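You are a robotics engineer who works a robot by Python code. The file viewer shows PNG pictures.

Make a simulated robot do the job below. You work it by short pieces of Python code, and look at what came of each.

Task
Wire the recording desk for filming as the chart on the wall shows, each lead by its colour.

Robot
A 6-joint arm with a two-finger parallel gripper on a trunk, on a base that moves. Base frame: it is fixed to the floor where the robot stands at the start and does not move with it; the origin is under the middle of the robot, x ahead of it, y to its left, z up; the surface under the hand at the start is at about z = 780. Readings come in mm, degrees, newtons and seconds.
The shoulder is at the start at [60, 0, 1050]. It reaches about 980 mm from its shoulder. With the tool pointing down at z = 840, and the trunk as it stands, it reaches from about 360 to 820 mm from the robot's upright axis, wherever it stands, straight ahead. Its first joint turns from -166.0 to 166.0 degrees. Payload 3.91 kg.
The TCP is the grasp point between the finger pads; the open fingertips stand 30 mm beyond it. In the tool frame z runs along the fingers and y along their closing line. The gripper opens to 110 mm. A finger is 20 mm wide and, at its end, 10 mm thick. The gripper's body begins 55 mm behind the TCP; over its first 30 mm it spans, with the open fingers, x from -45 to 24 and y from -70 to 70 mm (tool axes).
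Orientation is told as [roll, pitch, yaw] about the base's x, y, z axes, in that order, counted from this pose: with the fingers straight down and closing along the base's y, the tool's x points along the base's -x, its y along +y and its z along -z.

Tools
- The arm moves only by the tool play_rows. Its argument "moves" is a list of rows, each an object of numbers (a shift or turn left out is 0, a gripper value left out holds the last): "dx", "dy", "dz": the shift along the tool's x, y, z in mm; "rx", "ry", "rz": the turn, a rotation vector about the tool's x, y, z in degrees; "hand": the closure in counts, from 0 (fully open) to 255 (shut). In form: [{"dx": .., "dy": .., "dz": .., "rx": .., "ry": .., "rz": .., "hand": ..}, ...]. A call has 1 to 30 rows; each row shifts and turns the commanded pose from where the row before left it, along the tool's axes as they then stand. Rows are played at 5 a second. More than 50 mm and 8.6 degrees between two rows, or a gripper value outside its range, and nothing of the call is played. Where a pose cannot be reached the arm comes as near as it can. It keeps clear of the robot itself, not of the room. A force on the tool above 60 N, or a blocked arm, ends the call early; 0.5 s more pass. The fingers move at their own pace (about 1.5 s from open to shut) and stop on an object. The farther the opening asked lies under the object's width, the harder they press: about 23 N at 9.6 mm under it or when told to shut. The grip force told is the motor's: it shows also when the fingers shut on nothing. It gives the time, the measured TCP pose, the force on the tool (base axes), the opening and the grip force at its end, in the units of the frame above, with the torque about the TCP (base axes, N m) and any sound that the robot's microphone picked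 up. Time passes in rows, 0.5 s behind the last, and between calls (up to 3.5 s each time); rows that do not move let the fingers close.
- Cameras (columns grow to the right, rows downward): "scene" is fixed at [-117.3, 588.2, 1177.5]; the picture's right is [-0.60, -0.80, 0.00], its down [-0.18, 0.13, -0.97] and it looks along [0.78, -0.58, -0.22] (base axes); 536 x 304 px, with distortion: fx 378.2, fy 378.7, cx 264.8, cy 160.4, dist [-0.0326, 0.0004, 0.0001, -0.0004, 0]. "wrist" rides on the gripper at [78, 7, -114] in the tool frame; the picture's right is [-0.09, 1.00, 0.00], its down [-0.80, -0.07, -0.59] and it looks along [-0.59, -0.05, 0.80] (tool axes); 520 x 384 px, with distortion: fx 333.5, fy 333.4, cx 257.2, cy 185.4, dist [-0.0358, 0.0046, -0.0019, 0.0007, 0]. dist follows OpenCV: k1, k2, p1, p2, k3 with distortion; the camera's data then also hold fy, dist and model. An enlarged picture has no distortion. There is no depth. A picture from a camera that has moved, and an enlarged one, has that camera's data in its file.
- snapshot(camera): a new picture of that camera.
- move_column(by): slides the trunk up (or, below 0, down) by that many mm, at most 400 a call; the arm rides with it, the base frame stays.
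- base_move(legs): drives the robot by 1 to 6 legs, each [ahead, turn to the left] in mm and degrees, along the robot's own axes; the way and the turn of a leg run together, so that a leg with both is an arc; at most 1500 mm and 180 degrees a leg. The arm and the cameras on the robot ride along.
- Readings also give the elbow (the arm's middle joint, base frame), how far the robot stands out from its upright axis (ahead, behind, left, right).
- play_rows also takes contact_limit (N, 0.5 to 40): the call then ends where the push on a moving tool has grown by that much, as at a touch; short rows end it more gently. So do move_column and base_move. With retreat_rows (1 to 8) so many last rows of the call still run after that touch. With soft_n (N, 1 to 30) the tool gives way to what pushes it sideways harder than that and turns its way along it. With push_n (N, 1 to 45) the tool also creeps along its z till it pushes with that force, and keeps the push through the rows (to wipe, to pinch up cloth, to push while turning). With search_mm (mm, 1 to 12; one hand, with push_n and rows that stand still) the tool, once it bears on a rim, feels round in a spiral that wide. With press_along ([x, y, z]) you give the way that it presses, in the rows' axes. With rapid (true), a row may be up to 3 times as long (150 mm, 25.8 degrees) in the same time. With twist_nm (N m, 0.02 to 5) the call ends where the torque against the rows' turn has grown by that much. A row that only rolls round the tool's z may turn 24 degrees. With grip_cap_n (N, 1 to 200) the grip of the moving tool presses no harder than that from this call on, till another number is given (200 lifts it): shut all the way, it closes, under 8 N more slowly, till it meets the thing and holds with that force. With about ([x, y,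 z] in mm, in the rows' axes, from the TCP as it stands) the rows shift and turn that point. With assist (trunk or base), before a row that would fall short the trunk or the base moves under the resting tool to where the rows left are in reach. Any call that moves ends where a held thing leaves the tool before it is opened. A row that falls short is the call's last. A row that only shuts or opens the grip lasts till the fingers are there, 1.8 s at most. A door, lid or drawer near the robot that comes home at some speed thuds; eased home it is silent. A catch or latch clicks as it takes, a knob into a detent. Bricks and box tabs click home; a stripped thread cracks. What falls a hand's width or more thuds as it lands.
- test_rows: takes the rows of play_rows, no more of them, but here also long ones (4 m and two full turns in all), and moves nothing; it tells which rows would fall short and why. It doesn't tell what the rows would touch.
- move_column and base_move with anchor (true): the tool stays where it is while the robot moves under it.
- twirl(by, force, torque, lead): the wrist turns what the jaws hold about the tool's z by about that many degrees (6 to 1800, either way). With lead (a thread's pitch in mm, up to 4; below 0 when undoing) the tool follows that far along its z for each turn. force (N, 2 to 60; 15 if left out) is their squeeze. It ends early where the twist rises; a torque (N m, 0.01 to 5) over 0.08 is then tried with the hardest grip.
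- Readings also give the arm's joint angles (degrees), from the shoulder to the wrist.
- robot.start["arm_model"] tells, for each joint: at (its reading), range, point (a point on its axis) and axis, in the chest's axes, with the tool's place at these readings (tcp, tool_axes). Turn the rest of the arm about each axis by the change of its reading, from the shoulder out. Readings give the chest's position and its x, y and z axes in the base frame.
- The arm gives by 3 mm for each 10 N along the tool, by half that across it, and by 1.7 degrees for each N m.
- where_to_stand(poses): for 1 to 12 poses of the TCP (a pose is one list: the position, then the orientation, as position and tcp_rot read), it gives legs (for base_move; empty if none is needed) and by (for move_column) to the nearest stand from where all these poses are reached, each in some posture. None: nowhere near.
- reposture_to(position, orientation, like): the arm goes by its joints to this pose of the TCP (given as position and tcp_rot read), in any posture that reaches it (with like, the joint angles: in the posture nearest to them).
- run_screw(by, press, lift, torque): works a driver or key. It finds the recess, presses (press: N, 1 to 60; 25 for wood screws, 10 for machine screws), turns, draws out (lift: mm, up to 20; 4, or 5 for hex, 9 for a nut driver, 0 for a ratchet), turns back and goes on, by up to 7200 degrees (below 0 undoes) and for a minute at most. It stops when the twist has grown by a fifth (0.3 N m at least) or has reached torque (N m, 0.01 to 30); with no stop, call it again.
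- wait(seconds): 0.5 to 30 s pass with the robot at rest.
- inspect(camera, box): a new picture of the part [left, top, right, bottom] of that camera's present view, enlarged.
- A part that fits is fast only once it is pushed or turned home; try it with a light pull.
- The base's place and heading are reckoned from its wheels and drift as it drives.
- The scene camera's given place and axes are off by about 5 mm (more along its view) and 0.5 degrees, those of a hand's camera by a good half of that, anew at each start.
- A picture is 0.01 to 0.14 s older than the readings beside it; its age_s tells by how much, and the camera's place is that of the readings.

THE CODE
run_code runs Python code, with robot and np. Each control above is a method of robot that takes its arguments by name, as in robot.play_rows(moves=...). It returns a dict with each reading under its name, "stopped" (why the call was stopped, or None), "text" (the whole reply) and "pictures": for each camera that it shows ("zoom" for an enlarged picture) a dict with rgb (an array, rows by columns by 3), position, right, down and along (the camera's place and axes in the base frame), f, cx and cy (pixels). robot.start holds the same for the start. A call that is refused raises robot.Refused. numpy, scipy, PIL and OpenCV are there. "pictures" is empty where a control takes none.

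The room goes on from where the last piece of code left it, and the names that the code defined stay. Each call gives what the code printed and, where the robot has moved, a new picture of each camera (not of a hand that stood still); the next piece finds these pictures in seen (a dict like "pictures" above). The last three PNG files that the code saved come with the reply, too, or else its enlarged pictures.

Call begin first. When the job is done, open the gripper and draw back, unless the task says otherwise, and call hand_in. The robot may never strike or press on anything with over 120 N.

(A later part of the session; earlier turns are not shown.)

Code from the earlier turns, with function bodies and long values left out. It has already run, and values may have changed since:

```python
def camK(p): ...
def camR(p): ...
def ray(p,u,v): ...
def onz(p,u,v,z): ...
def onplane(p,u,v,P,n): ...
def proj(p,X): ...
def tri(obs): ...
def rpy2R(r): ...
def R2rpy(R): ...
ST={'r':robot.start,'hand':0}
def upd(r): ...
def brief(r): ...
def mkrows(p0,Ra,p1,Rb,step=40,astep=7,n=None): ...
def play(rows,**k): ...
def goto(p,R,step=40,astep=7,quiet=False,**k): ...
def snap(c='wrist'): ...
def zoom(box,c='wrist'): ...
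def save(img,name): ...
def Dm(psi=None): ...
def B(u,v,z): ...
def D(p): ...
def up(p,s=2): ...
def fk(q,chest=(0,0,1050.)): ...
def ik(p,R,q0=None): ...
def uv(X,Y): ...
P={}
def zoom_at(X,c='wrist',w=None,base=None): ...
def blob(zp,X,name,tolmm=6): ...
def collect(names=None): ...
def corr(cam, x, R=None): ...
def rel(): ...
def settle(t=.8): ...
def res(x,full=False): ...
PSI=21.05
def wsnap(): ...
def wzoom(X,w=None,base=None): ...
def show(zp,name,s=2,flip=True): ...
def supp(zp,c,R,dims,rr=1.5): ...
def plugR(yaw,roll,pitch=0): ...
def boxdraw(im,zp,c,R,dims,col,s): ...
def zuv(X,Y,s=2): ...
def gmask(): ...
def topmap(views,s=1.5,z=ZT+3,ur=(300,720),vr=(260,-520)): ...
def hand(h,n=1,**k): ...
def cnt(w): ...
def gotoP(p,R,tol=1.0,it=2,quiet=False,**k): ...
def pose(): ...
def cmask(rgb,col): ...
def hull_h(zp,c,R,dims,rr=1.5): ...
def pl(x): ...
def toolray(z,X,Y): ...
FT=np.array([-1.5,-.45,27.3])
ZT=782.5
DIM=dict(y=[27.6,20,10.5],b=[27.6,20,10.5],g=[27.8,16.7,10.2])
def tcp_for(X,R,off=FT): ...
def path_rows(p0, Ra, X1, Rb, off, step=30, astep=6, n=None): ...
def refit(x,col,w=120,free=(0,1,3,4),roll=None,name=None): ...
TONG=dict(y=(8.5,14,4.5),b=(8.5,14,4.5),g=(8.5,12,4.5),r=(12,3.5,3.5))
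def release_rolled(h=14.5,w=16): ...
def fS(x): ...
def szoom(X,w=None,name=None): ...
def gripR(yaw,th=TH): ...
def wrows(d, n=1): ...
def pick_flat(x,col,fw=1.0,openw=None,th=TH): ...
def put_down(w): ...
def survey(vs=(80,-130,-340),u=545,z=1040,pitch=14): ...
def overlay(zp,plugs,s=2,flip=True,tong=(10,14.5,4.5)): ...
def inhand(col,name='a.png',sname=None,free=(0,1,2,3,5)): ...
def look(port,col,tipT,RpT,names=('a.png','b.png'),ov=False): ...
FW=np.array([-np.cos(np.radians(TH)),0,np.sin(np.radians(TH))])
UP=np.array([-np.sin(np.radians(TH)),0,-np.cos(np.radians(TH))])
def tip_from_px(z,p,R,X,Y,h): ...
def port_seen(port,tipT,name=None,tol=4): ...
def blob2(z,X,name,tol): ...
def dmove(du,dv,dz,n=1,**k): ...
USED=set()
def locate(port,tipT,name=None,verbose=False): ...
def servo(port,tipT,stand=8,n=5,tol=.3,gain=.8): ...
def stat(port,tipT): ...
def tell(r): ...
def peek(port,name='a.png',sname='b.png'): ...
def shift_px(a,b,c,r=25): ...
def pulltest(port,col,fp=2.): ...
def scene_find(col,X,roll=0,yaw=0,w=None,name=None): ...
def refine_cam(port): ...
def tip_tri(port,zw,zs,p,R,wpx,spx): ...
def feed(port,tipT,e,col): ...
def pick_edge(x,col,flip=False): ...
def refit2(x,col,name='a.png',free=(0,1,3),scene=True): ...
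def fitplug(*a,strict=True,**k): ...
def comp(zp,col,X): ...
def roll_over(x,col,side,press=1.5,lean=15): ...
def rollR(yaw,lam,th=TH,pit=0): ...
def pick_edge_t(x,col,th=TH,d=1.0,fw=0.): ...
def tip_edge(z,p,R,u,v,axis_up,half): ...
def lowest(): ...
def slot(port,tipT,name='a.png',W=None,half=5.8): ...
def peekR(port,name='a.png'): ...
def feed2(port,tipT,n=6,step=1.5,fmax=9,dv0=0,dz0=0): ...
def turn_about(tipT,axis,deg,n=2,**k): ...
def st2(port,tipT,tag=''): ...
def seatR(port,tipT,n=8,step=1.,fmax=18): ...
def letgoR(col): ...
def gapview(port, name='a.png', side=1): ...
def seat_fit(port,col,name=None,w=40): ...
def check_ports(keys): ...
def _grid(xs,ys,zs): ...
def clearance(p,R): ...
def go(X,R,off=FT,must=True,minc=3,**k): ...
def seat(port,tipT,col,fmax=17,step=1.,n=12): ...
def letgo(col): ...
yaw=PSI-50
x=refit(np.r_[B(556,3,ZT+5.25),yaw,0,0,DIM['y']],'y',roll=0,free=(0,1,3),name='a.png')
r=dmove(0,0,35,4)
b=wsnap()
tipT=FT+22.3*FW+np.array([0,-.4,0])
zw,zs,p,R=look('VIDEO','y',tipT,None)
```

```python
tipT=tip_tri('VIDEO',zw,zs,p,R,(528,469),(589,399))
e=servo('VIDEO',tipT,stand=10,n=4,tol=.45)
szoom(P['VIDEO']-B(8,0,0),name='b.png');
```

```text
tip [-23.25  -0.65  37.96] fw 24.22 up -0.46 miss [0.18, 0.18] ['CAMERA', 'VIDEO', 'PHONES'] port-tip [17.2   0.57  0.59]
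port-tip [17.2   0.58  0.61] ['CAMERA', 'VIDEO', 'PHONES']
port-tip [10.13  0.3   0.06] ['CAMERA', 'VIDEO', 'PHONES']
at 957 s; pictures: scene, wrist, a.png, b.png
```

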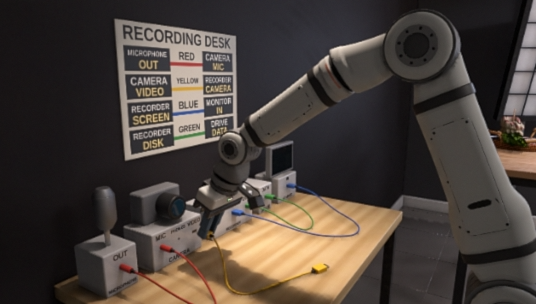

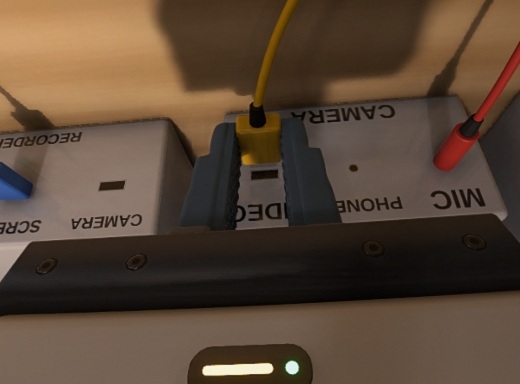

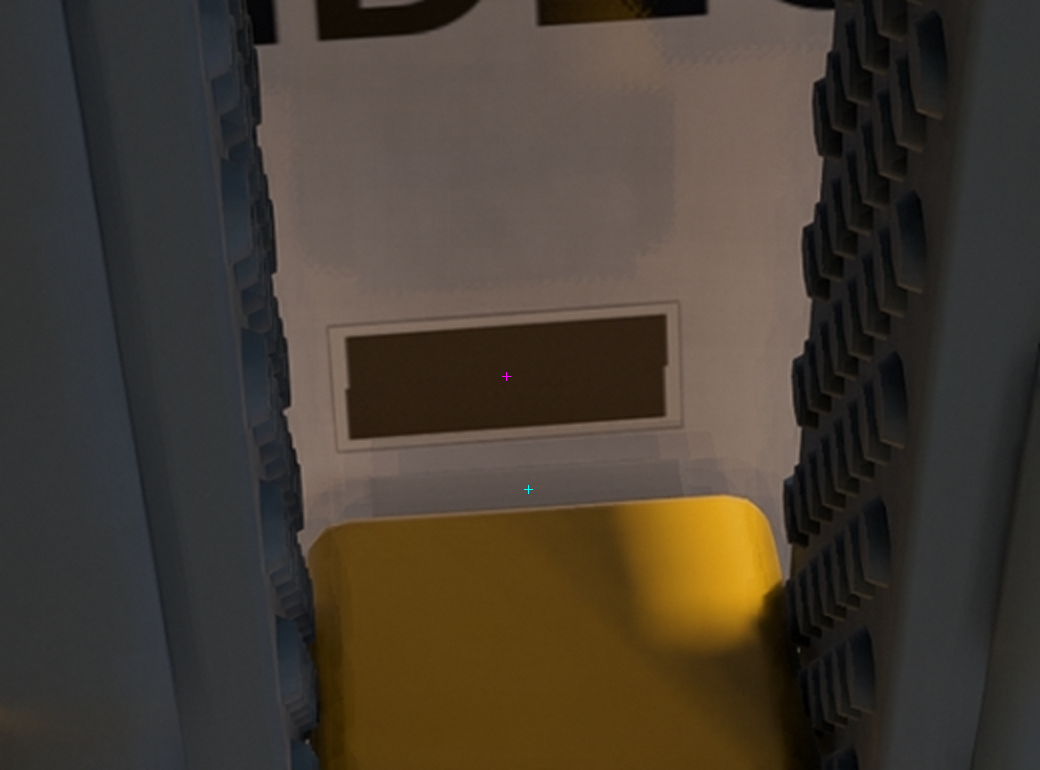

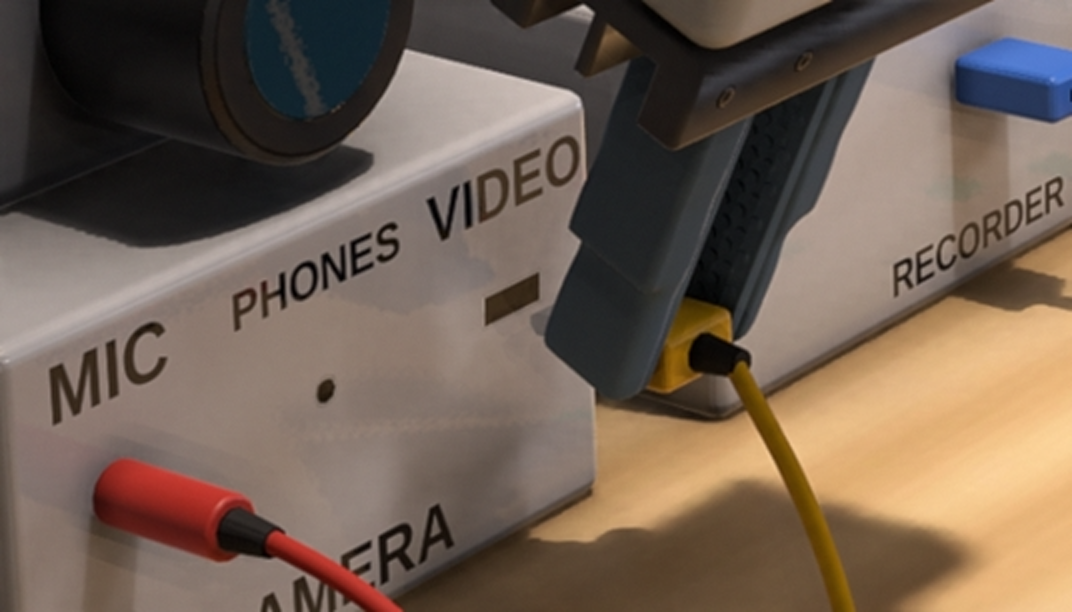

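```python
ok=feed('VIDEO',tipT,e,'y');print(ok)
peek('VIDEO')
```

```text
F [-2.38  0.44 -0.05] tip [1.43 0.27 0.38] None
F [-4.41  0.62  0.56] tip [ 3.39  0.17 -0.42] None
F [-7.01  0.42  0.57] tip [3.53 0.32 0.44] None
True
at 964 s; pictures: scene, wrist, a.png, b.png
```

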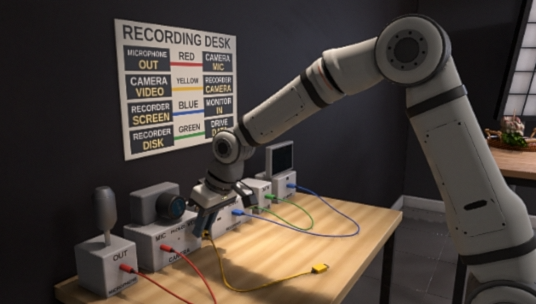

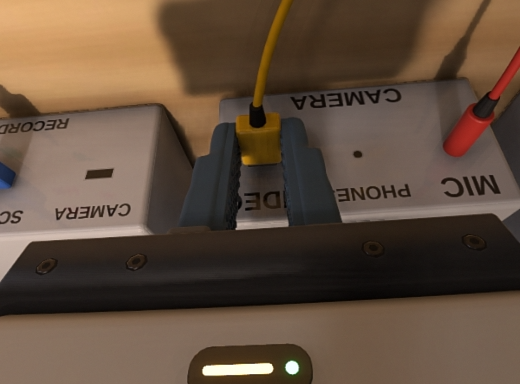

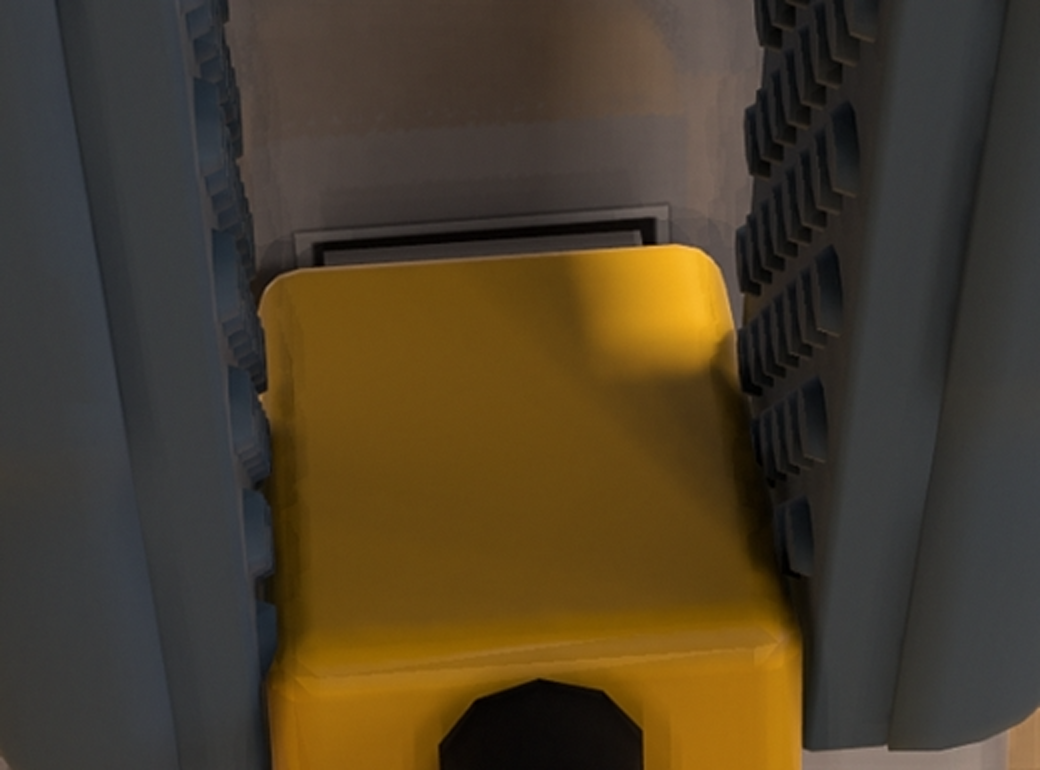

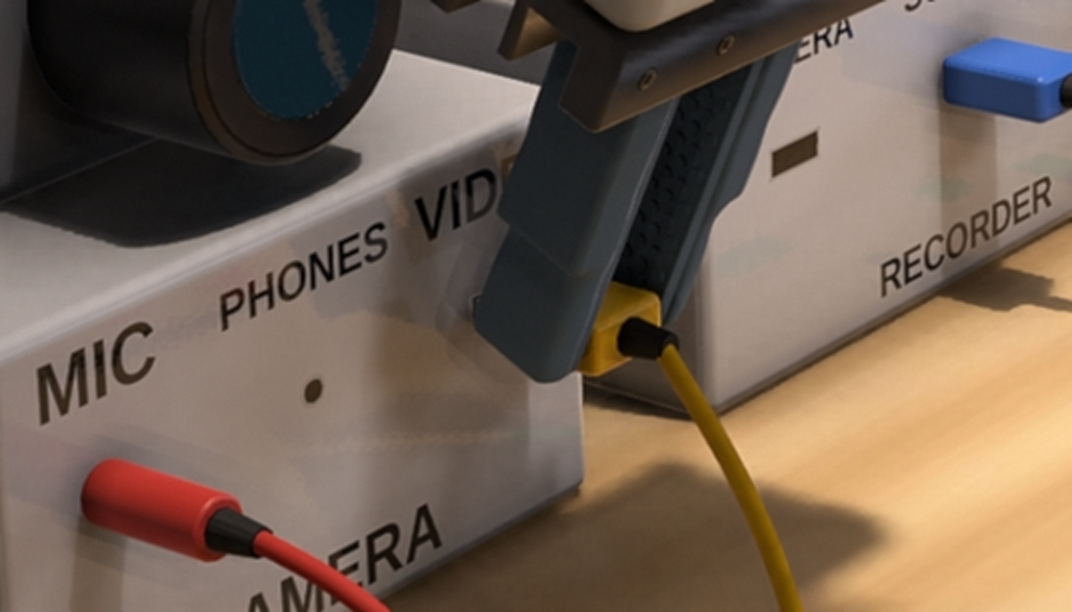

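```python
seat('VIDEO',tipT,'y',fmax=16.5,n=14)
peek('VIDEO',sname=None)
```

```text
F [-8.12  0.21  2.73] T [-0.03  0.14  0.02] plug advance 0.59 device -0.13
F [-8.4  -0.38  1.17] T [-0.03  0.17 -0.01] plug advance 2.68 device 0.0
F [-7.69  0.15  0.76] T [ 0.01  0.18 -0.01] plug advance 3.52 device 0.0
F [-8.01  0.4   1.21] T [-0.01  0.19 -0.04] plug advance 3.52 device 0.0
F [-8.14  0.62  0.62] T [ 0.02  0.22 -0.01] plug advance 4.51 device 0.0
F [-8.06  0.03  0.24] T [0.04 0.2  0.01] plug advance 5.35 device -0.13
F [-9.98 -0.1  -0.52] T [0.01 0.25 0.01] plug advance 5.42 device 0.0
F [-12.28  -0.97  -0.93] T [-0.03  0.31  0.01] plug advance 5.44 device 0.0
F [-15.07  -0.43  -0.8 ] T [0.01 0.34 0.04] plug advance 5.48 device 0.0
F [-18.57   0.04  -0.84] T [0.03 0.46 0.04] plug advance 5.53 device 0.0
   tip-port [ 9.59 -0.03 -0.31] F [-18.79   0.09  -0.42] T [-0.13, 0.43, 0.03] w 19.1
at 978 s; pictures: scene, wrist, b.png, a.png
```

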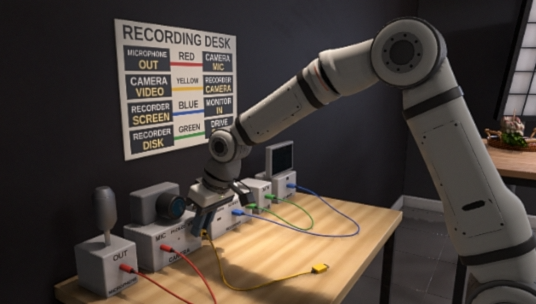

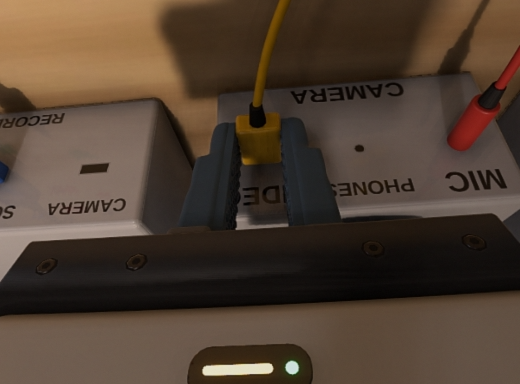

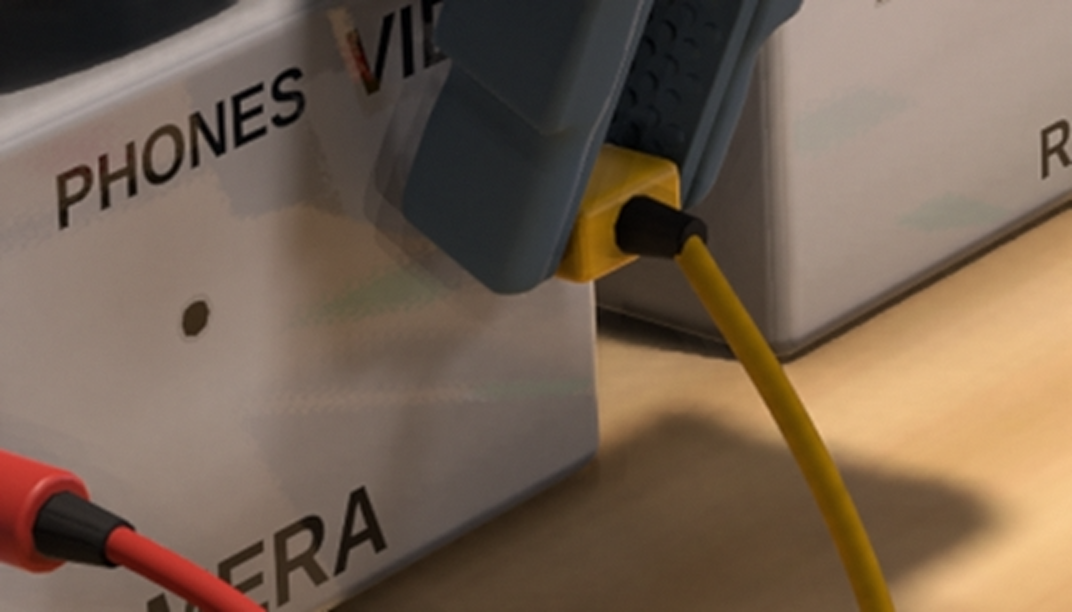

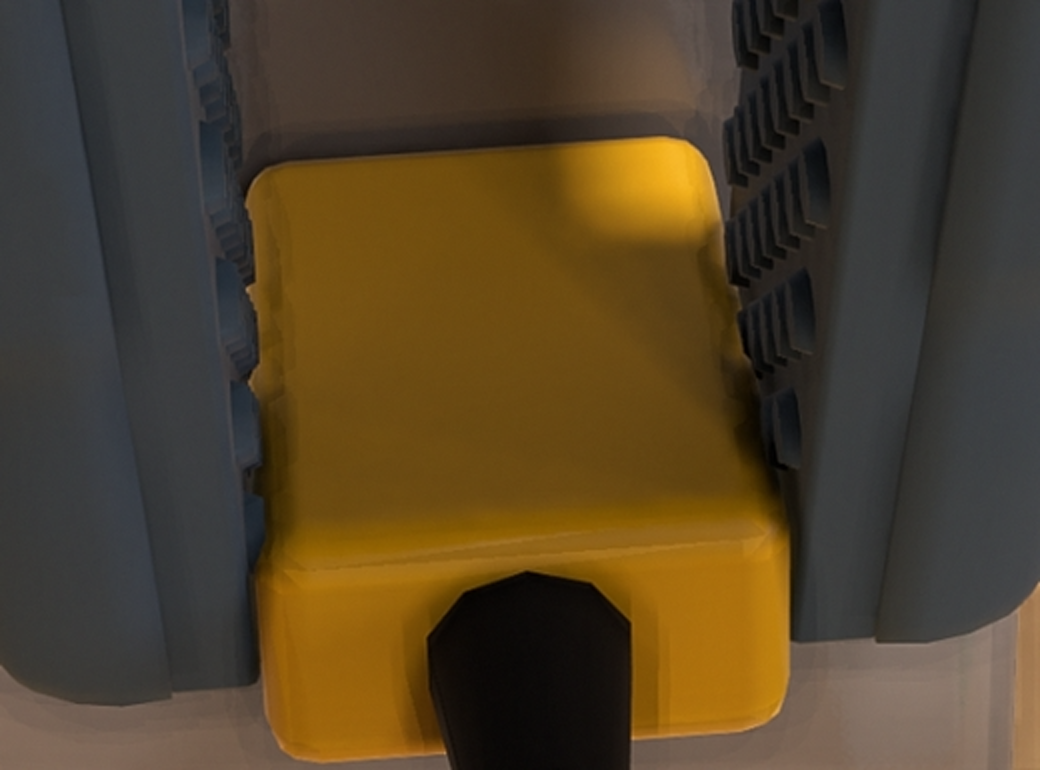

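```python
letgo('y');USED.add('VIDEO')
go(B(520,-60,900),gripR(PSI-20),astep=6)
seat_fit('VIDEO','y','b.png')
z=szoom(B(400,-70,ZT+5),110,'a.png')
c=comp(z,'y',B(390,-70,ZT+5));c0=onz(z,*((c.max(0)+c.min(0))/2),ZT+5.25);print(D(c0))
for y0 in (-90,-70):
    x,e=fitplug([z],'y',c0,PSI+y0,0,DIM['y'],free=(0,1,3),strict=False);print(D(x[:3]),x[3]-PSI,e)
save(overlay(z,[pl(x)],tong=TONG['y'],flip=False),'a.png')
```

```text
before opening [-8.02  1.58 -1.5 ]
at [519.26 -57.88 899.94] [  0.2  -25.17   1.  ] err [-0.74  2.12 -0.06] F [-0.04 -0.02 -0.43] w 31.0
VIDEO body offset from flush [ 0.02 -0.    0.02] e 0.08
[387.42 -78.74 787.75]
[387.76 -78.95 787.75] -111.4135459778938 0.1488979932753484
[387.76 -78.95 787.75] -111.41354733437501 0.14889789076956111
at 985 s; pictures: scene, wrist, b.png, a.png
```

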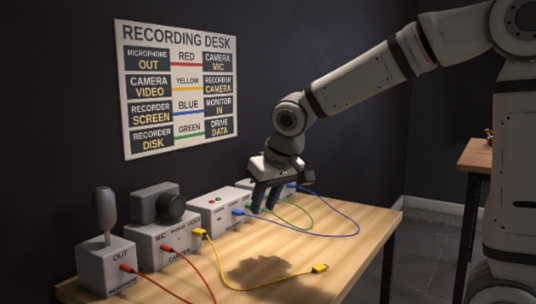

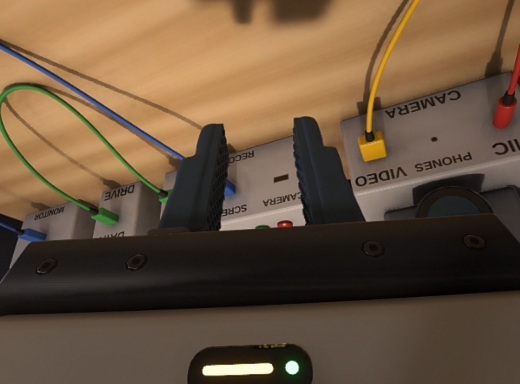

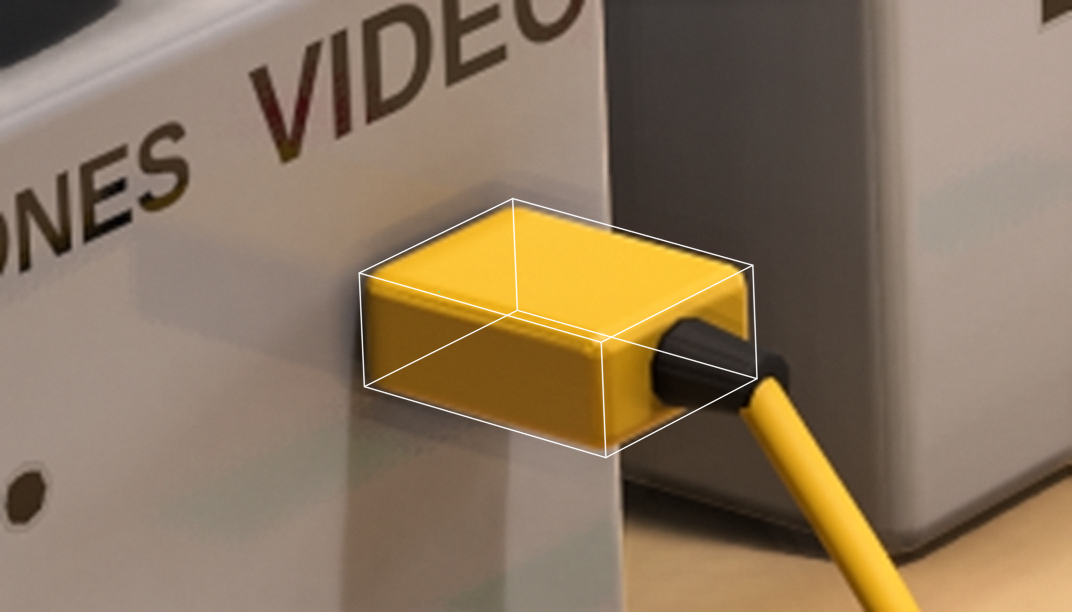

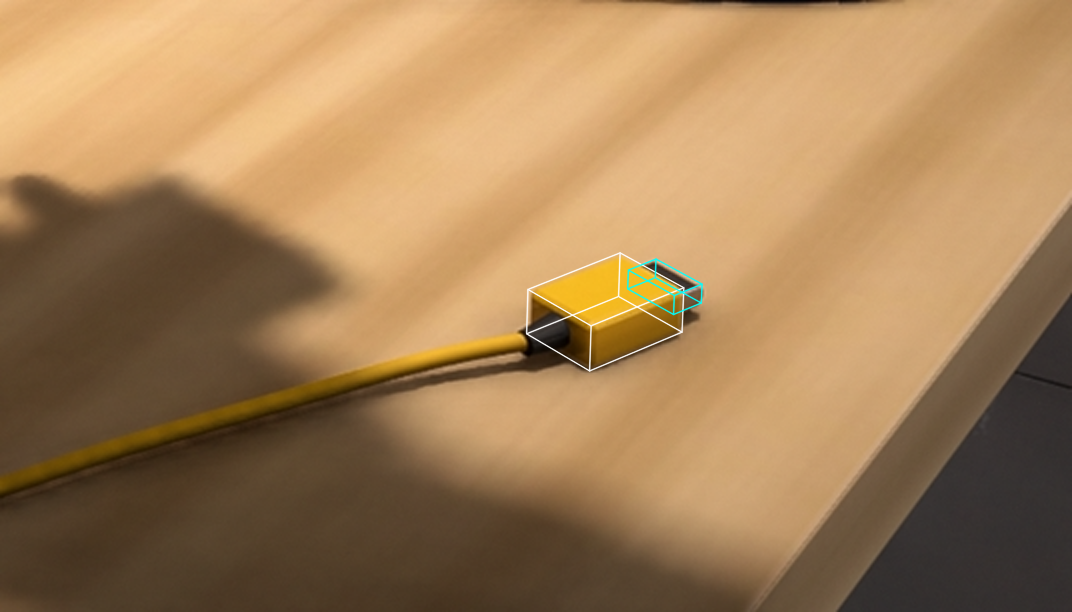

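```python
c1=x[:3].copy();yaw=x[3]
q=None
for X,yw in ((B(470,-70,900),-35),(np.r_[c1[:2],880],yaw),(np.r_[c1[:2],825],yaw),(np.r_[c1[:2],787],yaw),(B(440,-110,835),-55),(B(520,-125,835),-15),(B(631,-100,832),PSI)):
    R=gripR(yw);q,er=ik(X-R@FT,R,q);print(q.round(1),round(er,2))
print([ (j['range']) for j in robot.start['arm_model']['joints']] if 'joints' in robot.start['arm_model'] else robot.start['arm_model'])
p0,Ra=pose()
rows=path_rows(p0,Ra,np.r_[c1[:2],880],gripR(yaw),FT,30,6);p1=np.r_[c1[:2],880]-gripR(yaw)@FT
rows+=path_rows(p1,gripR(yaw),np.r_[c1[:2],788],gripR(yaw),FT,30,6)
print(robot.test_rows(moves=rows)['text'])
```

```text
[-26.8  -2.9   0.  121.1 -27.9  52.8  77.1] 0.0
[-26.7  -0.3   0.  121.7 -23.3  72.1 127. ] 0.0
[-26.7   4.    0.  126.5 -24.8  63.7 131. ] 0.0
[-26.7   7.7   0.  129.2 -26.4  57.9 134.2] 0.0
[-22.6   1.8   0.  127.2 -32.6  50.1  98.7] 0.0
[-14.7   5.2   0.  123.2 -23.5  31.7  47.6] 0.0
[-11.9  17.5   0.  107.    7.5  31.  -14.7] 0.0
{'at': [19.33, -0.77, 0.0, 118.58, -0.03, 62.17, -19.29], 'range': [[-164.0, 164.0], [-84.0, 118.0], [0.0, 0.0], [2.0, 147.0], [-164.0, 164.0], [-115.0, 115.0], [-172.0, 172.0]], 'point': [[60.0, 0.0, -159.8], [59.9, 0.0, 0.2], [58.4, 0.5, 120.1], [90.5, -10.8, 400.6], [206.0, -51.3, 378.8], [416.0, -124.9, 261.5], [416.0, -125.0, 191.5]], 'axis': [[0.0001, 0.0, -1.0], [0.331, 0.9436, 0.0], [0.0, 0.0, 0.0], [0.331, 0.9436, 0.0], [0.8347, -0.2928, -0.4665], [0.3308, 0.9437, -0.0004], [0.0002, -0.0005, -1.0]], 'slides': [False, False, False, False, False, False, False], 'tcp': [416.0, -125.0, 56.5], 'tool_axes': [[-1.0, 0.0004, -0.0002], [0.0004, 1.0, -0.0005], [0.0002, -0.0005, -1.0]]}
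every row is in reach
at 985 s; pictures: scene, wrist
```

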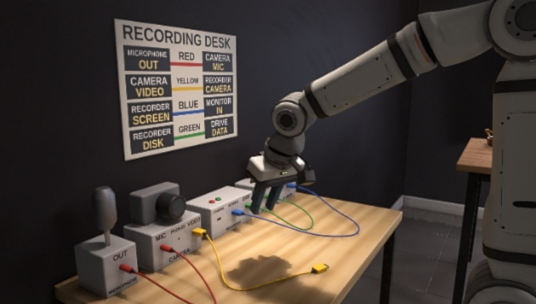

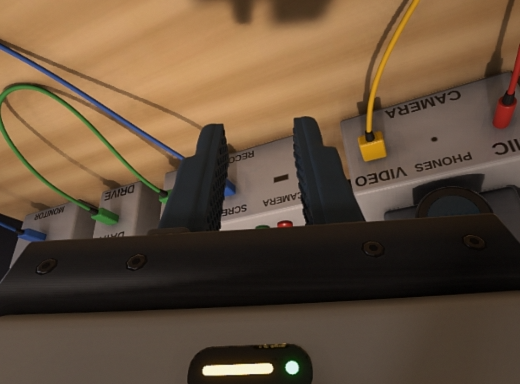

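```python
hand(cnt(45))
go(np.r_[c1[:2],880],gripR(yaw),astep=6)
go(np.r_[c1[:2],825],gripR(yaw))
settle(.5)
x=refit(np.r_[c1,yaw,0,0,DIM['y']],'y',roll=0,free=(0,1,3),name='a.png')
```

```text
at [386.34 -80.36 882.3 ] [ -0.22 -24.92 -90.28] err [-1.42 -1.41  2.3 ] F [-0.27  0.2   0.13] w 45.2
at [388.33 -79.53 825.18] [ -0.24 -24.94 -90.3 ] err [ 0.57 -0.58  0.18] F [ 0.02 -0.07 -0.12] w 45.2
plug [387.8  -79.13 787.75] yaw -90.8 (desk -111.8 ) roll 0.0 pitch 0.0 e 0.16
at 992 s; pictures: scene, wrist, a.png
```

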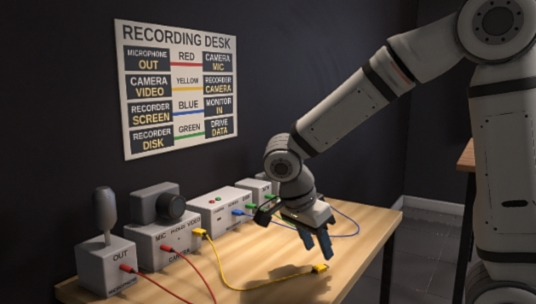

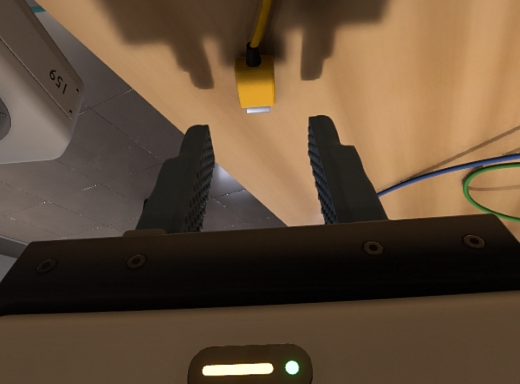

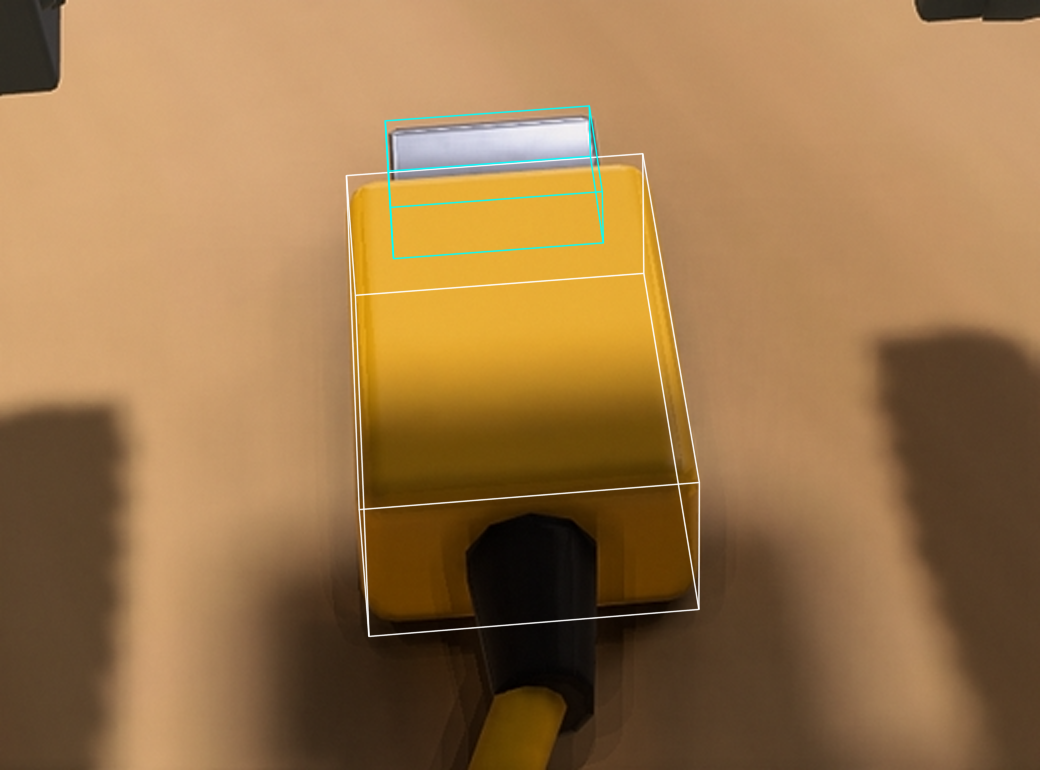

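```python
pick_flat(x,'y',fw=0,openw=32)
r=dmove(4,2,35,4);brief(r);settle(.5)
print(ST['r']['width'])
if 17<ST['r']['width']<21:
    go(B(455,-108,832),gripR(-52),step=12,astep=4)
    go(B(540,-118,833),gripR(-8),step=12,astep=4)
settle(.5)
b=wsnap();p,R=pose();show(wzoom(p+R@(FT+8*FW),110,b),'a.png')
```

```text
at [388.25 -78.86 790.46] [ -0.19 -24.99 -90.75] err [ 0.45  0.27 -0.07] F [0.23 0.03 0.02] w 32.2
touch [387.4  -79.31 787.31] [0.4, 0.0, 0.1]
t 1002.1 pos [390.6, 77.7, 812.4] rot [-0.2, -25.0, -90.8] F [-0.8, 0.4, -0.2] T [-0.02, 0.0, 0.01] w 18.8 gf 22.7 stop None
grip at [387.63 -78.87 788.08]
t 1003.3 pos [393.4, 82.3, 847.0] rot [-0.2, -25.0, -90.8] F [0.1, 1.1, 1.2] T [0.05, 0.0, 0.02] w 18.8 gf 23.4 stop None
18.8
at [ 454.88 -109.37  832.65] [  0.34 -24.92 -52.07] err [-0.12 -1.37  0.65] F [ 0.22  0.24 -0.26] w 18.8
at [ 540.08 -119.51  833.7 ] [ -0.   -25.37  -8.15] err [ 0.08 -1.51  0.7 ] F [-0.32  0.15  0.05] w 18.8
at 1010 s; pictures: scene, wrist, a.png
```

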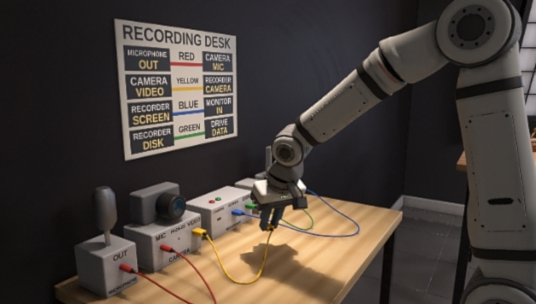

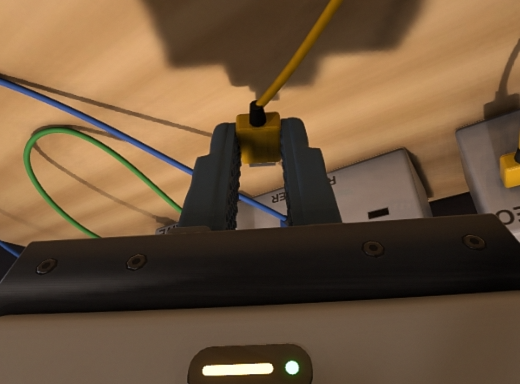

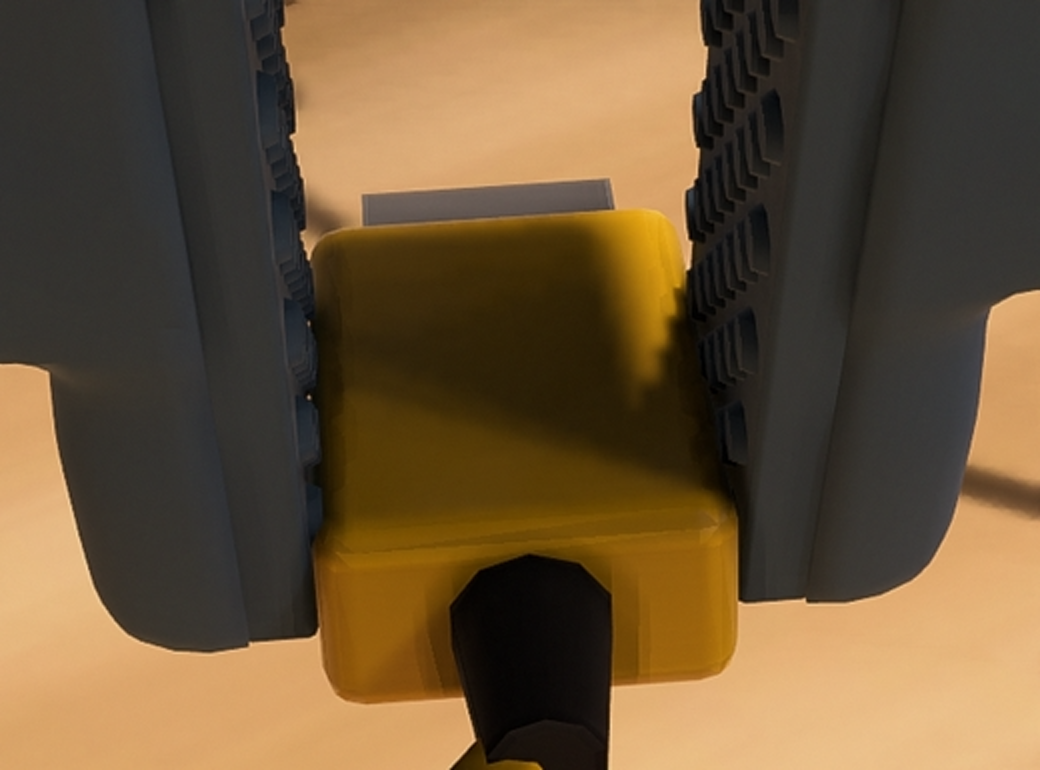

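```python
go(B(595,-104,833),gripR(PSI),step=12,astep=4)
go(B(630,-100,832.5),gripR(PSI),step=12,astep=4)
settle(.5)
tipT=FT+23.6*FW+np.array([0,-.6,0])-.8*UP
zw,zs,p,R=look('CAMERA','y',tipT,None)
print(clearance(*pose()))
```

```text
at [ 593.89 -101.92  830.92] [ -0.14 -24.67  21.35] err [-1.11  2.08 -2.08] F [-0.36  0.23 -0.12] w 18.8
at [ 630.34 -100.99  832.97] [  0.23 -25.03  20.61] err [ 0.34 -0.99  0.47] F [-0.11  0.07  0.25] w 18.8
tip-port [-18.36  -1.13  -0.29]
76.7825286381846
at 1015 s; pictures: scene, wrist, a.png, b.png
```

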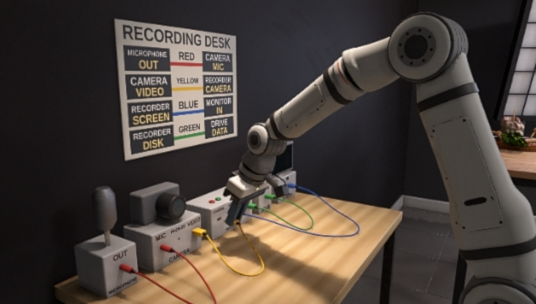

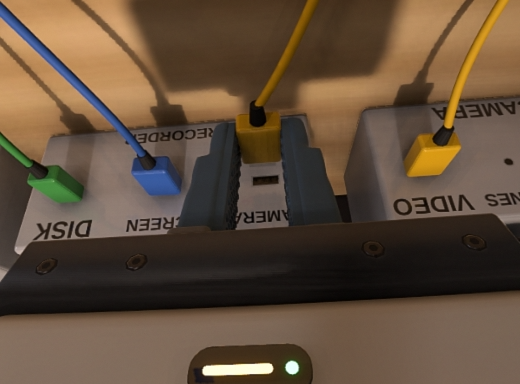

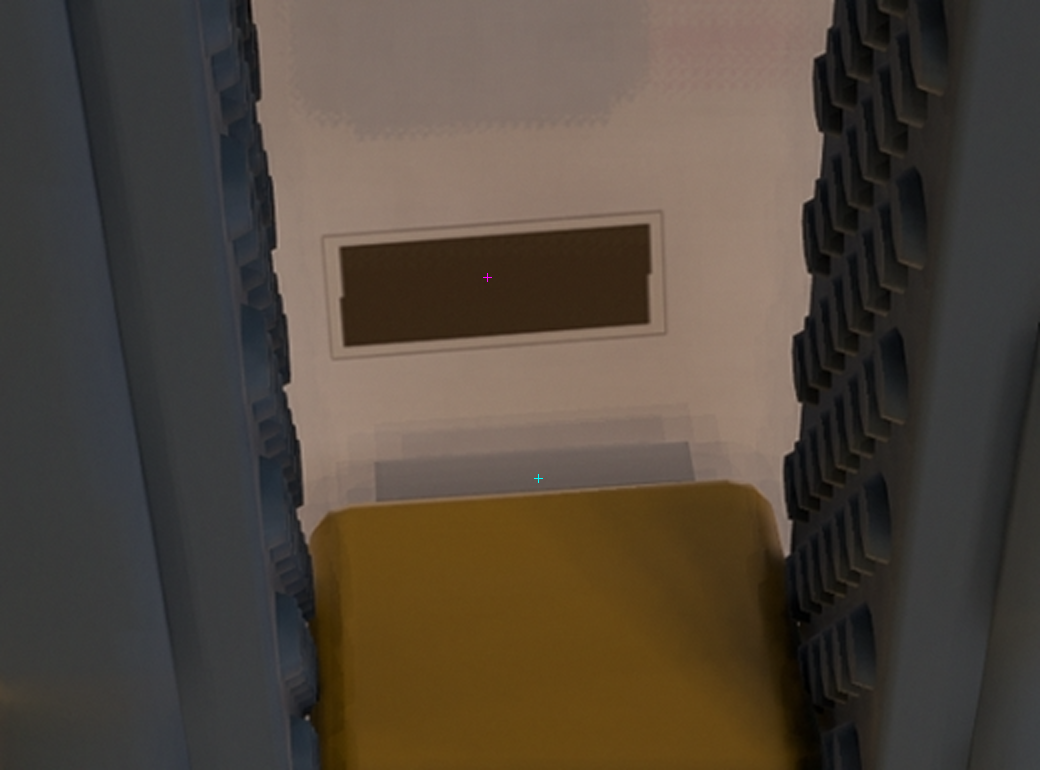

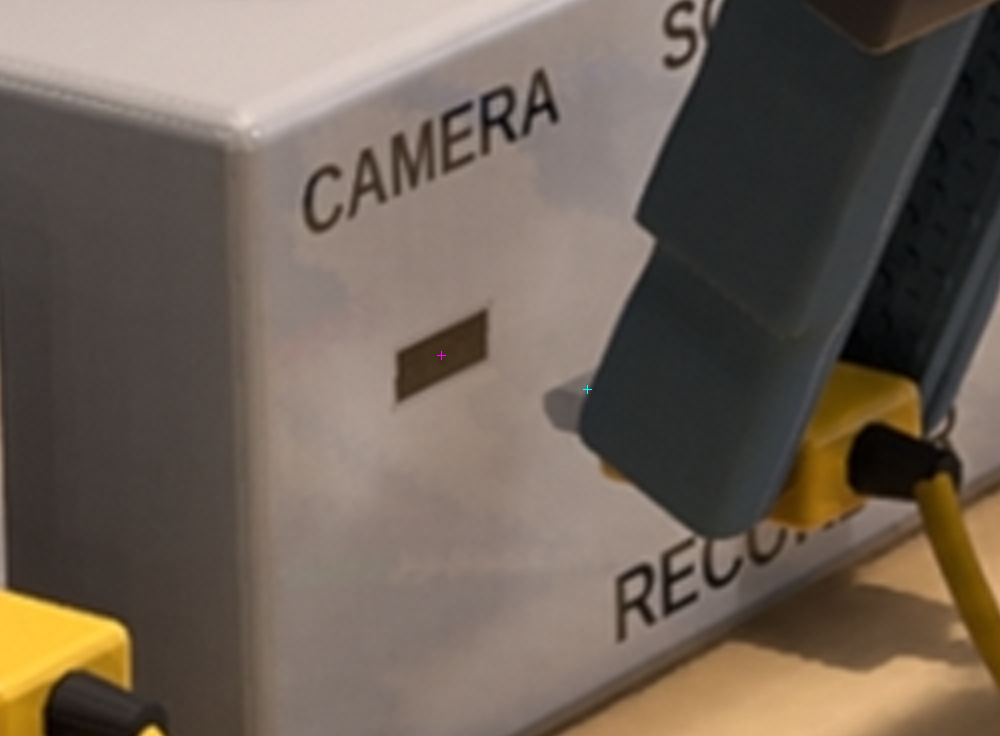

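```python
tipT=tip_tri('CAMERA',zw,zs,p,R,(532.5,476),(580,386.5))
e=servo('CAMERA',tipT,stand=10,n=4,tol=.45)
szoom(P['CAMERA']-B(8,0,0),name='b.png');
```

```text
tip [-22.68  -0.81  37.9 ] fw 23.67 up -0.65 miss [0.06, 0.06] ['CAMERA'] port-tip [18.07  0.54 -0.2 ]
port-tip [18.05  0.56 -0.24] ['CAMERA']
port-tip [11.13  0.27  0.82] ['CAMERA']
port-tip [11.69  0.25 -0.32] ['CAMERA']
at 1018 s; pictures: scene, wrist, a.png, b.png
```

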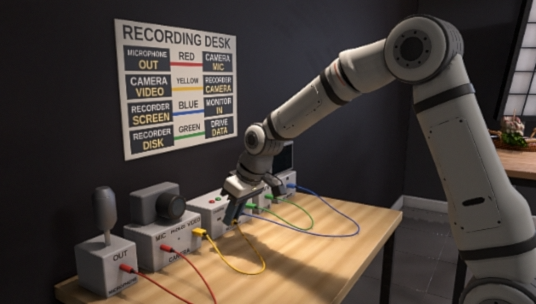

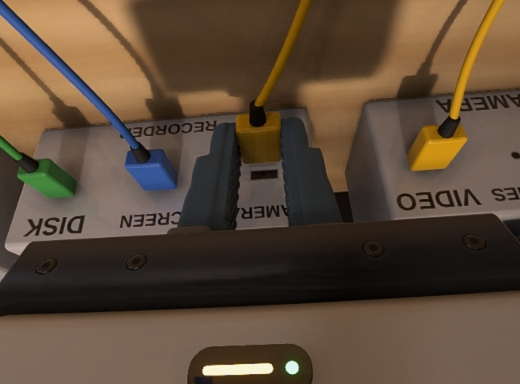

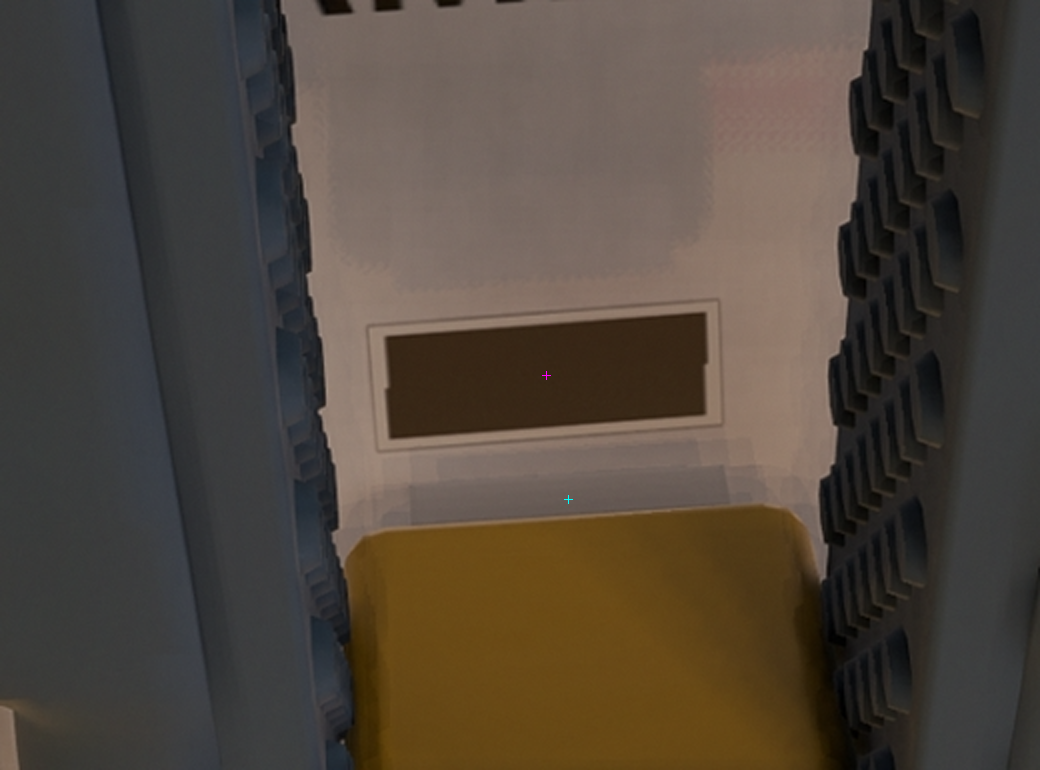

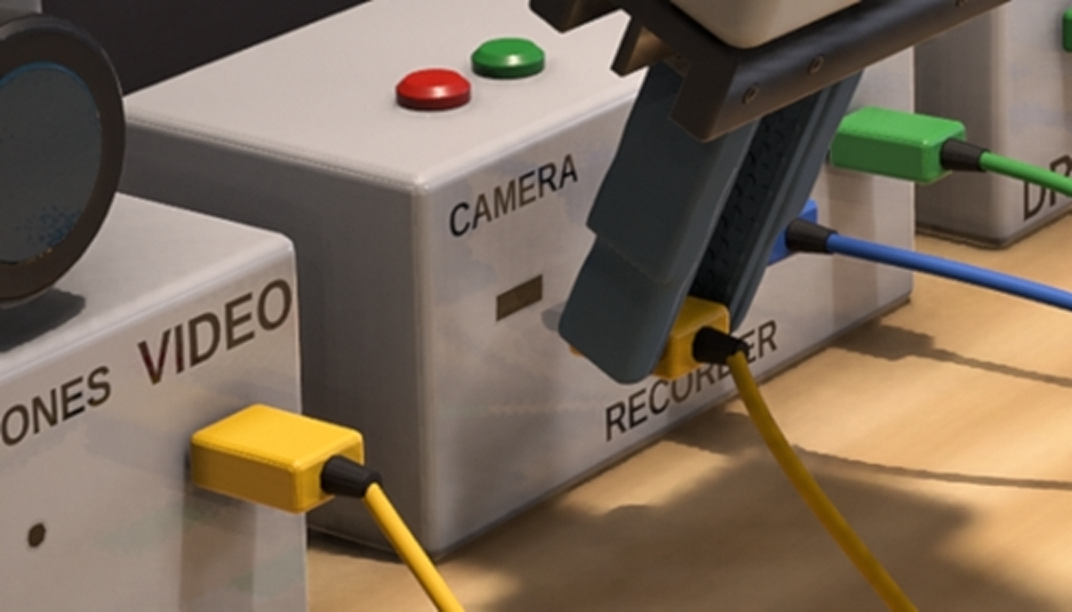

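```python
ok=feed('CAMERA',tipT,e,'y');print(ok)
peek('CAMERA')
```

```text
F [-0.75  0.26 -2.57] tip [ 3.08 -0.47 -0.12] STOP
False
at 1022 s; pictures: scene, wrist, a.png, b.png
```

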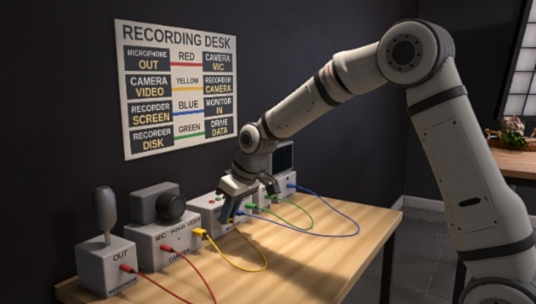

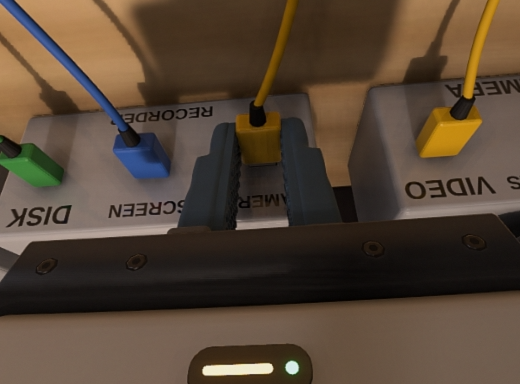

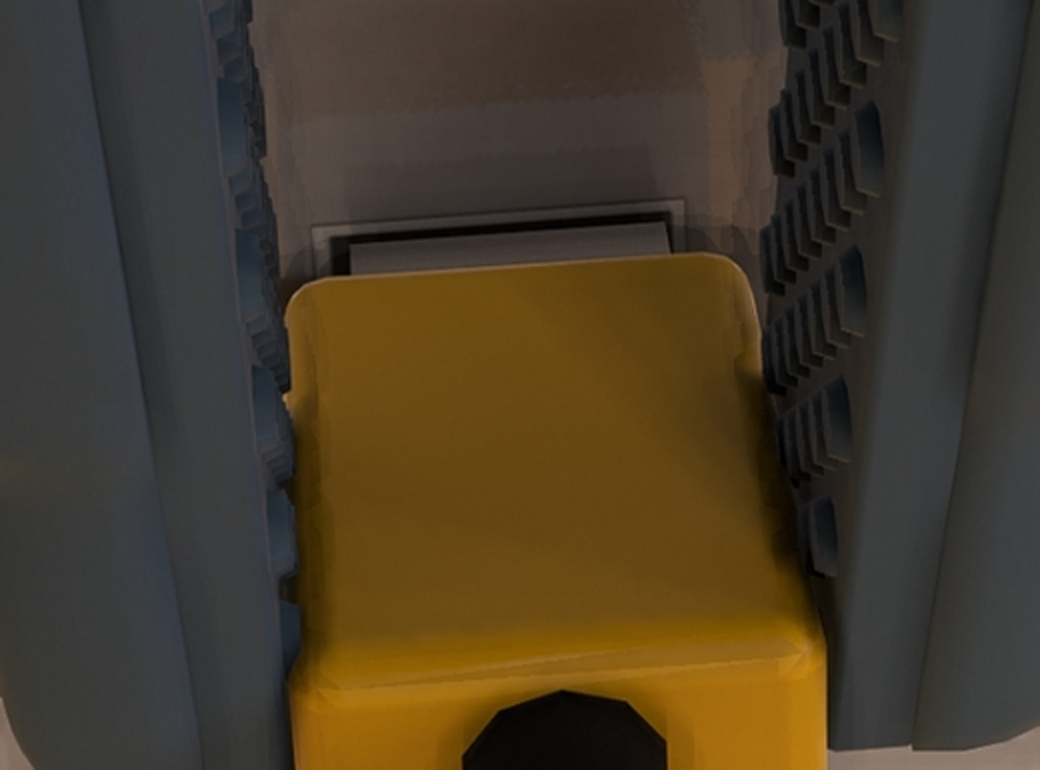

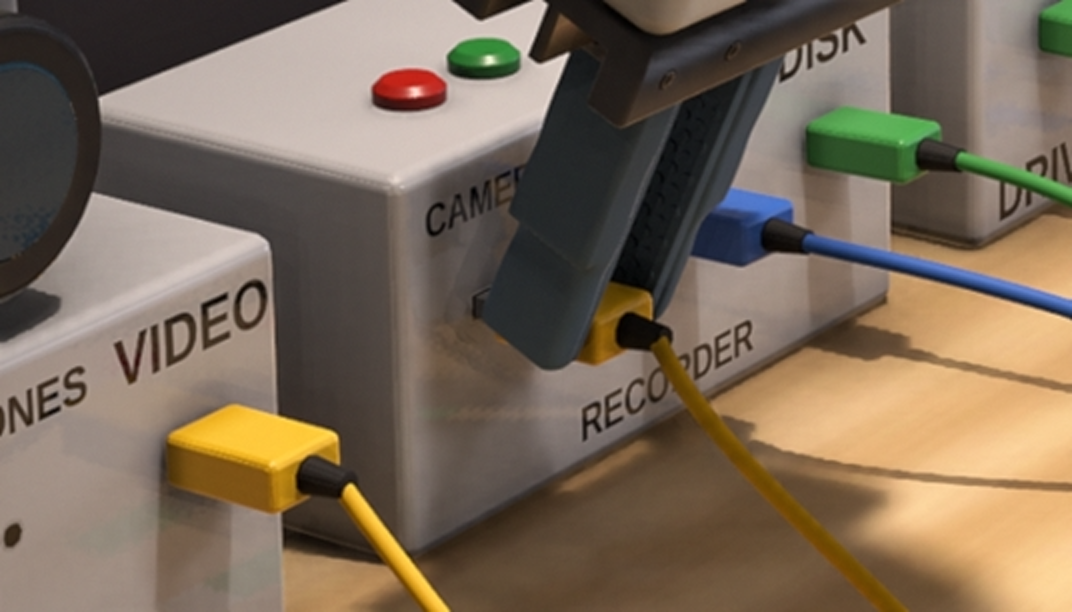

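```python
seat('CAMERA',tipT,'y',fmax=16.5,n=16)
peek('CAMERA',sname=None)
```

```text
F [-4.51  1.16 -2.87] T [0.03 0.22 0.05] plug advance 0.04 device 0.0
F [-4.79  0.84 -2.98] T [0.03 0.21 0.06] plug advance 0.04 device 0.0
F [-5.35  0.08 -1.76] T [0.03 0.21 0.02] plug advance 0.86 device 0.0
F [-6.57 -0.44 -1.64] T [-0.01  0.21 -0.02] plug advance 1.22 device 0.0
F [-7.6  -0.28  0.03] T [ 0.01  0.19 -0.02] plug advance 1.47 device 0.0
F [-8.95  0.37  0.02] T [0.   0.22 0.02] plug advance 2.18 device -0.08
F [-7.91 -0.42 -1.94] T [-0.01  0.23  0.01] plug advance 4.1 device 0.0
F [-8.05  0.38  0.36] T [0.01 0.19 0.02] plug advance 5.04 device 0.06
F [-8.21  3.29 -1.33] T [0.1  0.22 0.11] plug advance 5.63 device 0.0
F [-8.29  0.16  0.21] T [0.02 0.16 0.06] plug advance 6.47 device 0.0
F [-11.27   0.04  -1.79] T [0.04 0.3  0.09] plug advance 6.53 device 0.0
F [-13.34  -1.18  -1.95] T [-0.04  0.35  0.04] plug advance 6.55 device 0.0
F [-16.81  -0.31   0.28] T [-0.01  0.39  0.1 ] plug advance 6.57 device 0.0
   tip-port [8.61 0.39 0.2 ] F [-17.52  -0.12   0.24] T [-0.17, 0.37, 0.09] w 18.8
at 1039 s; pictures: scene, wrist, b.png, a.png
```

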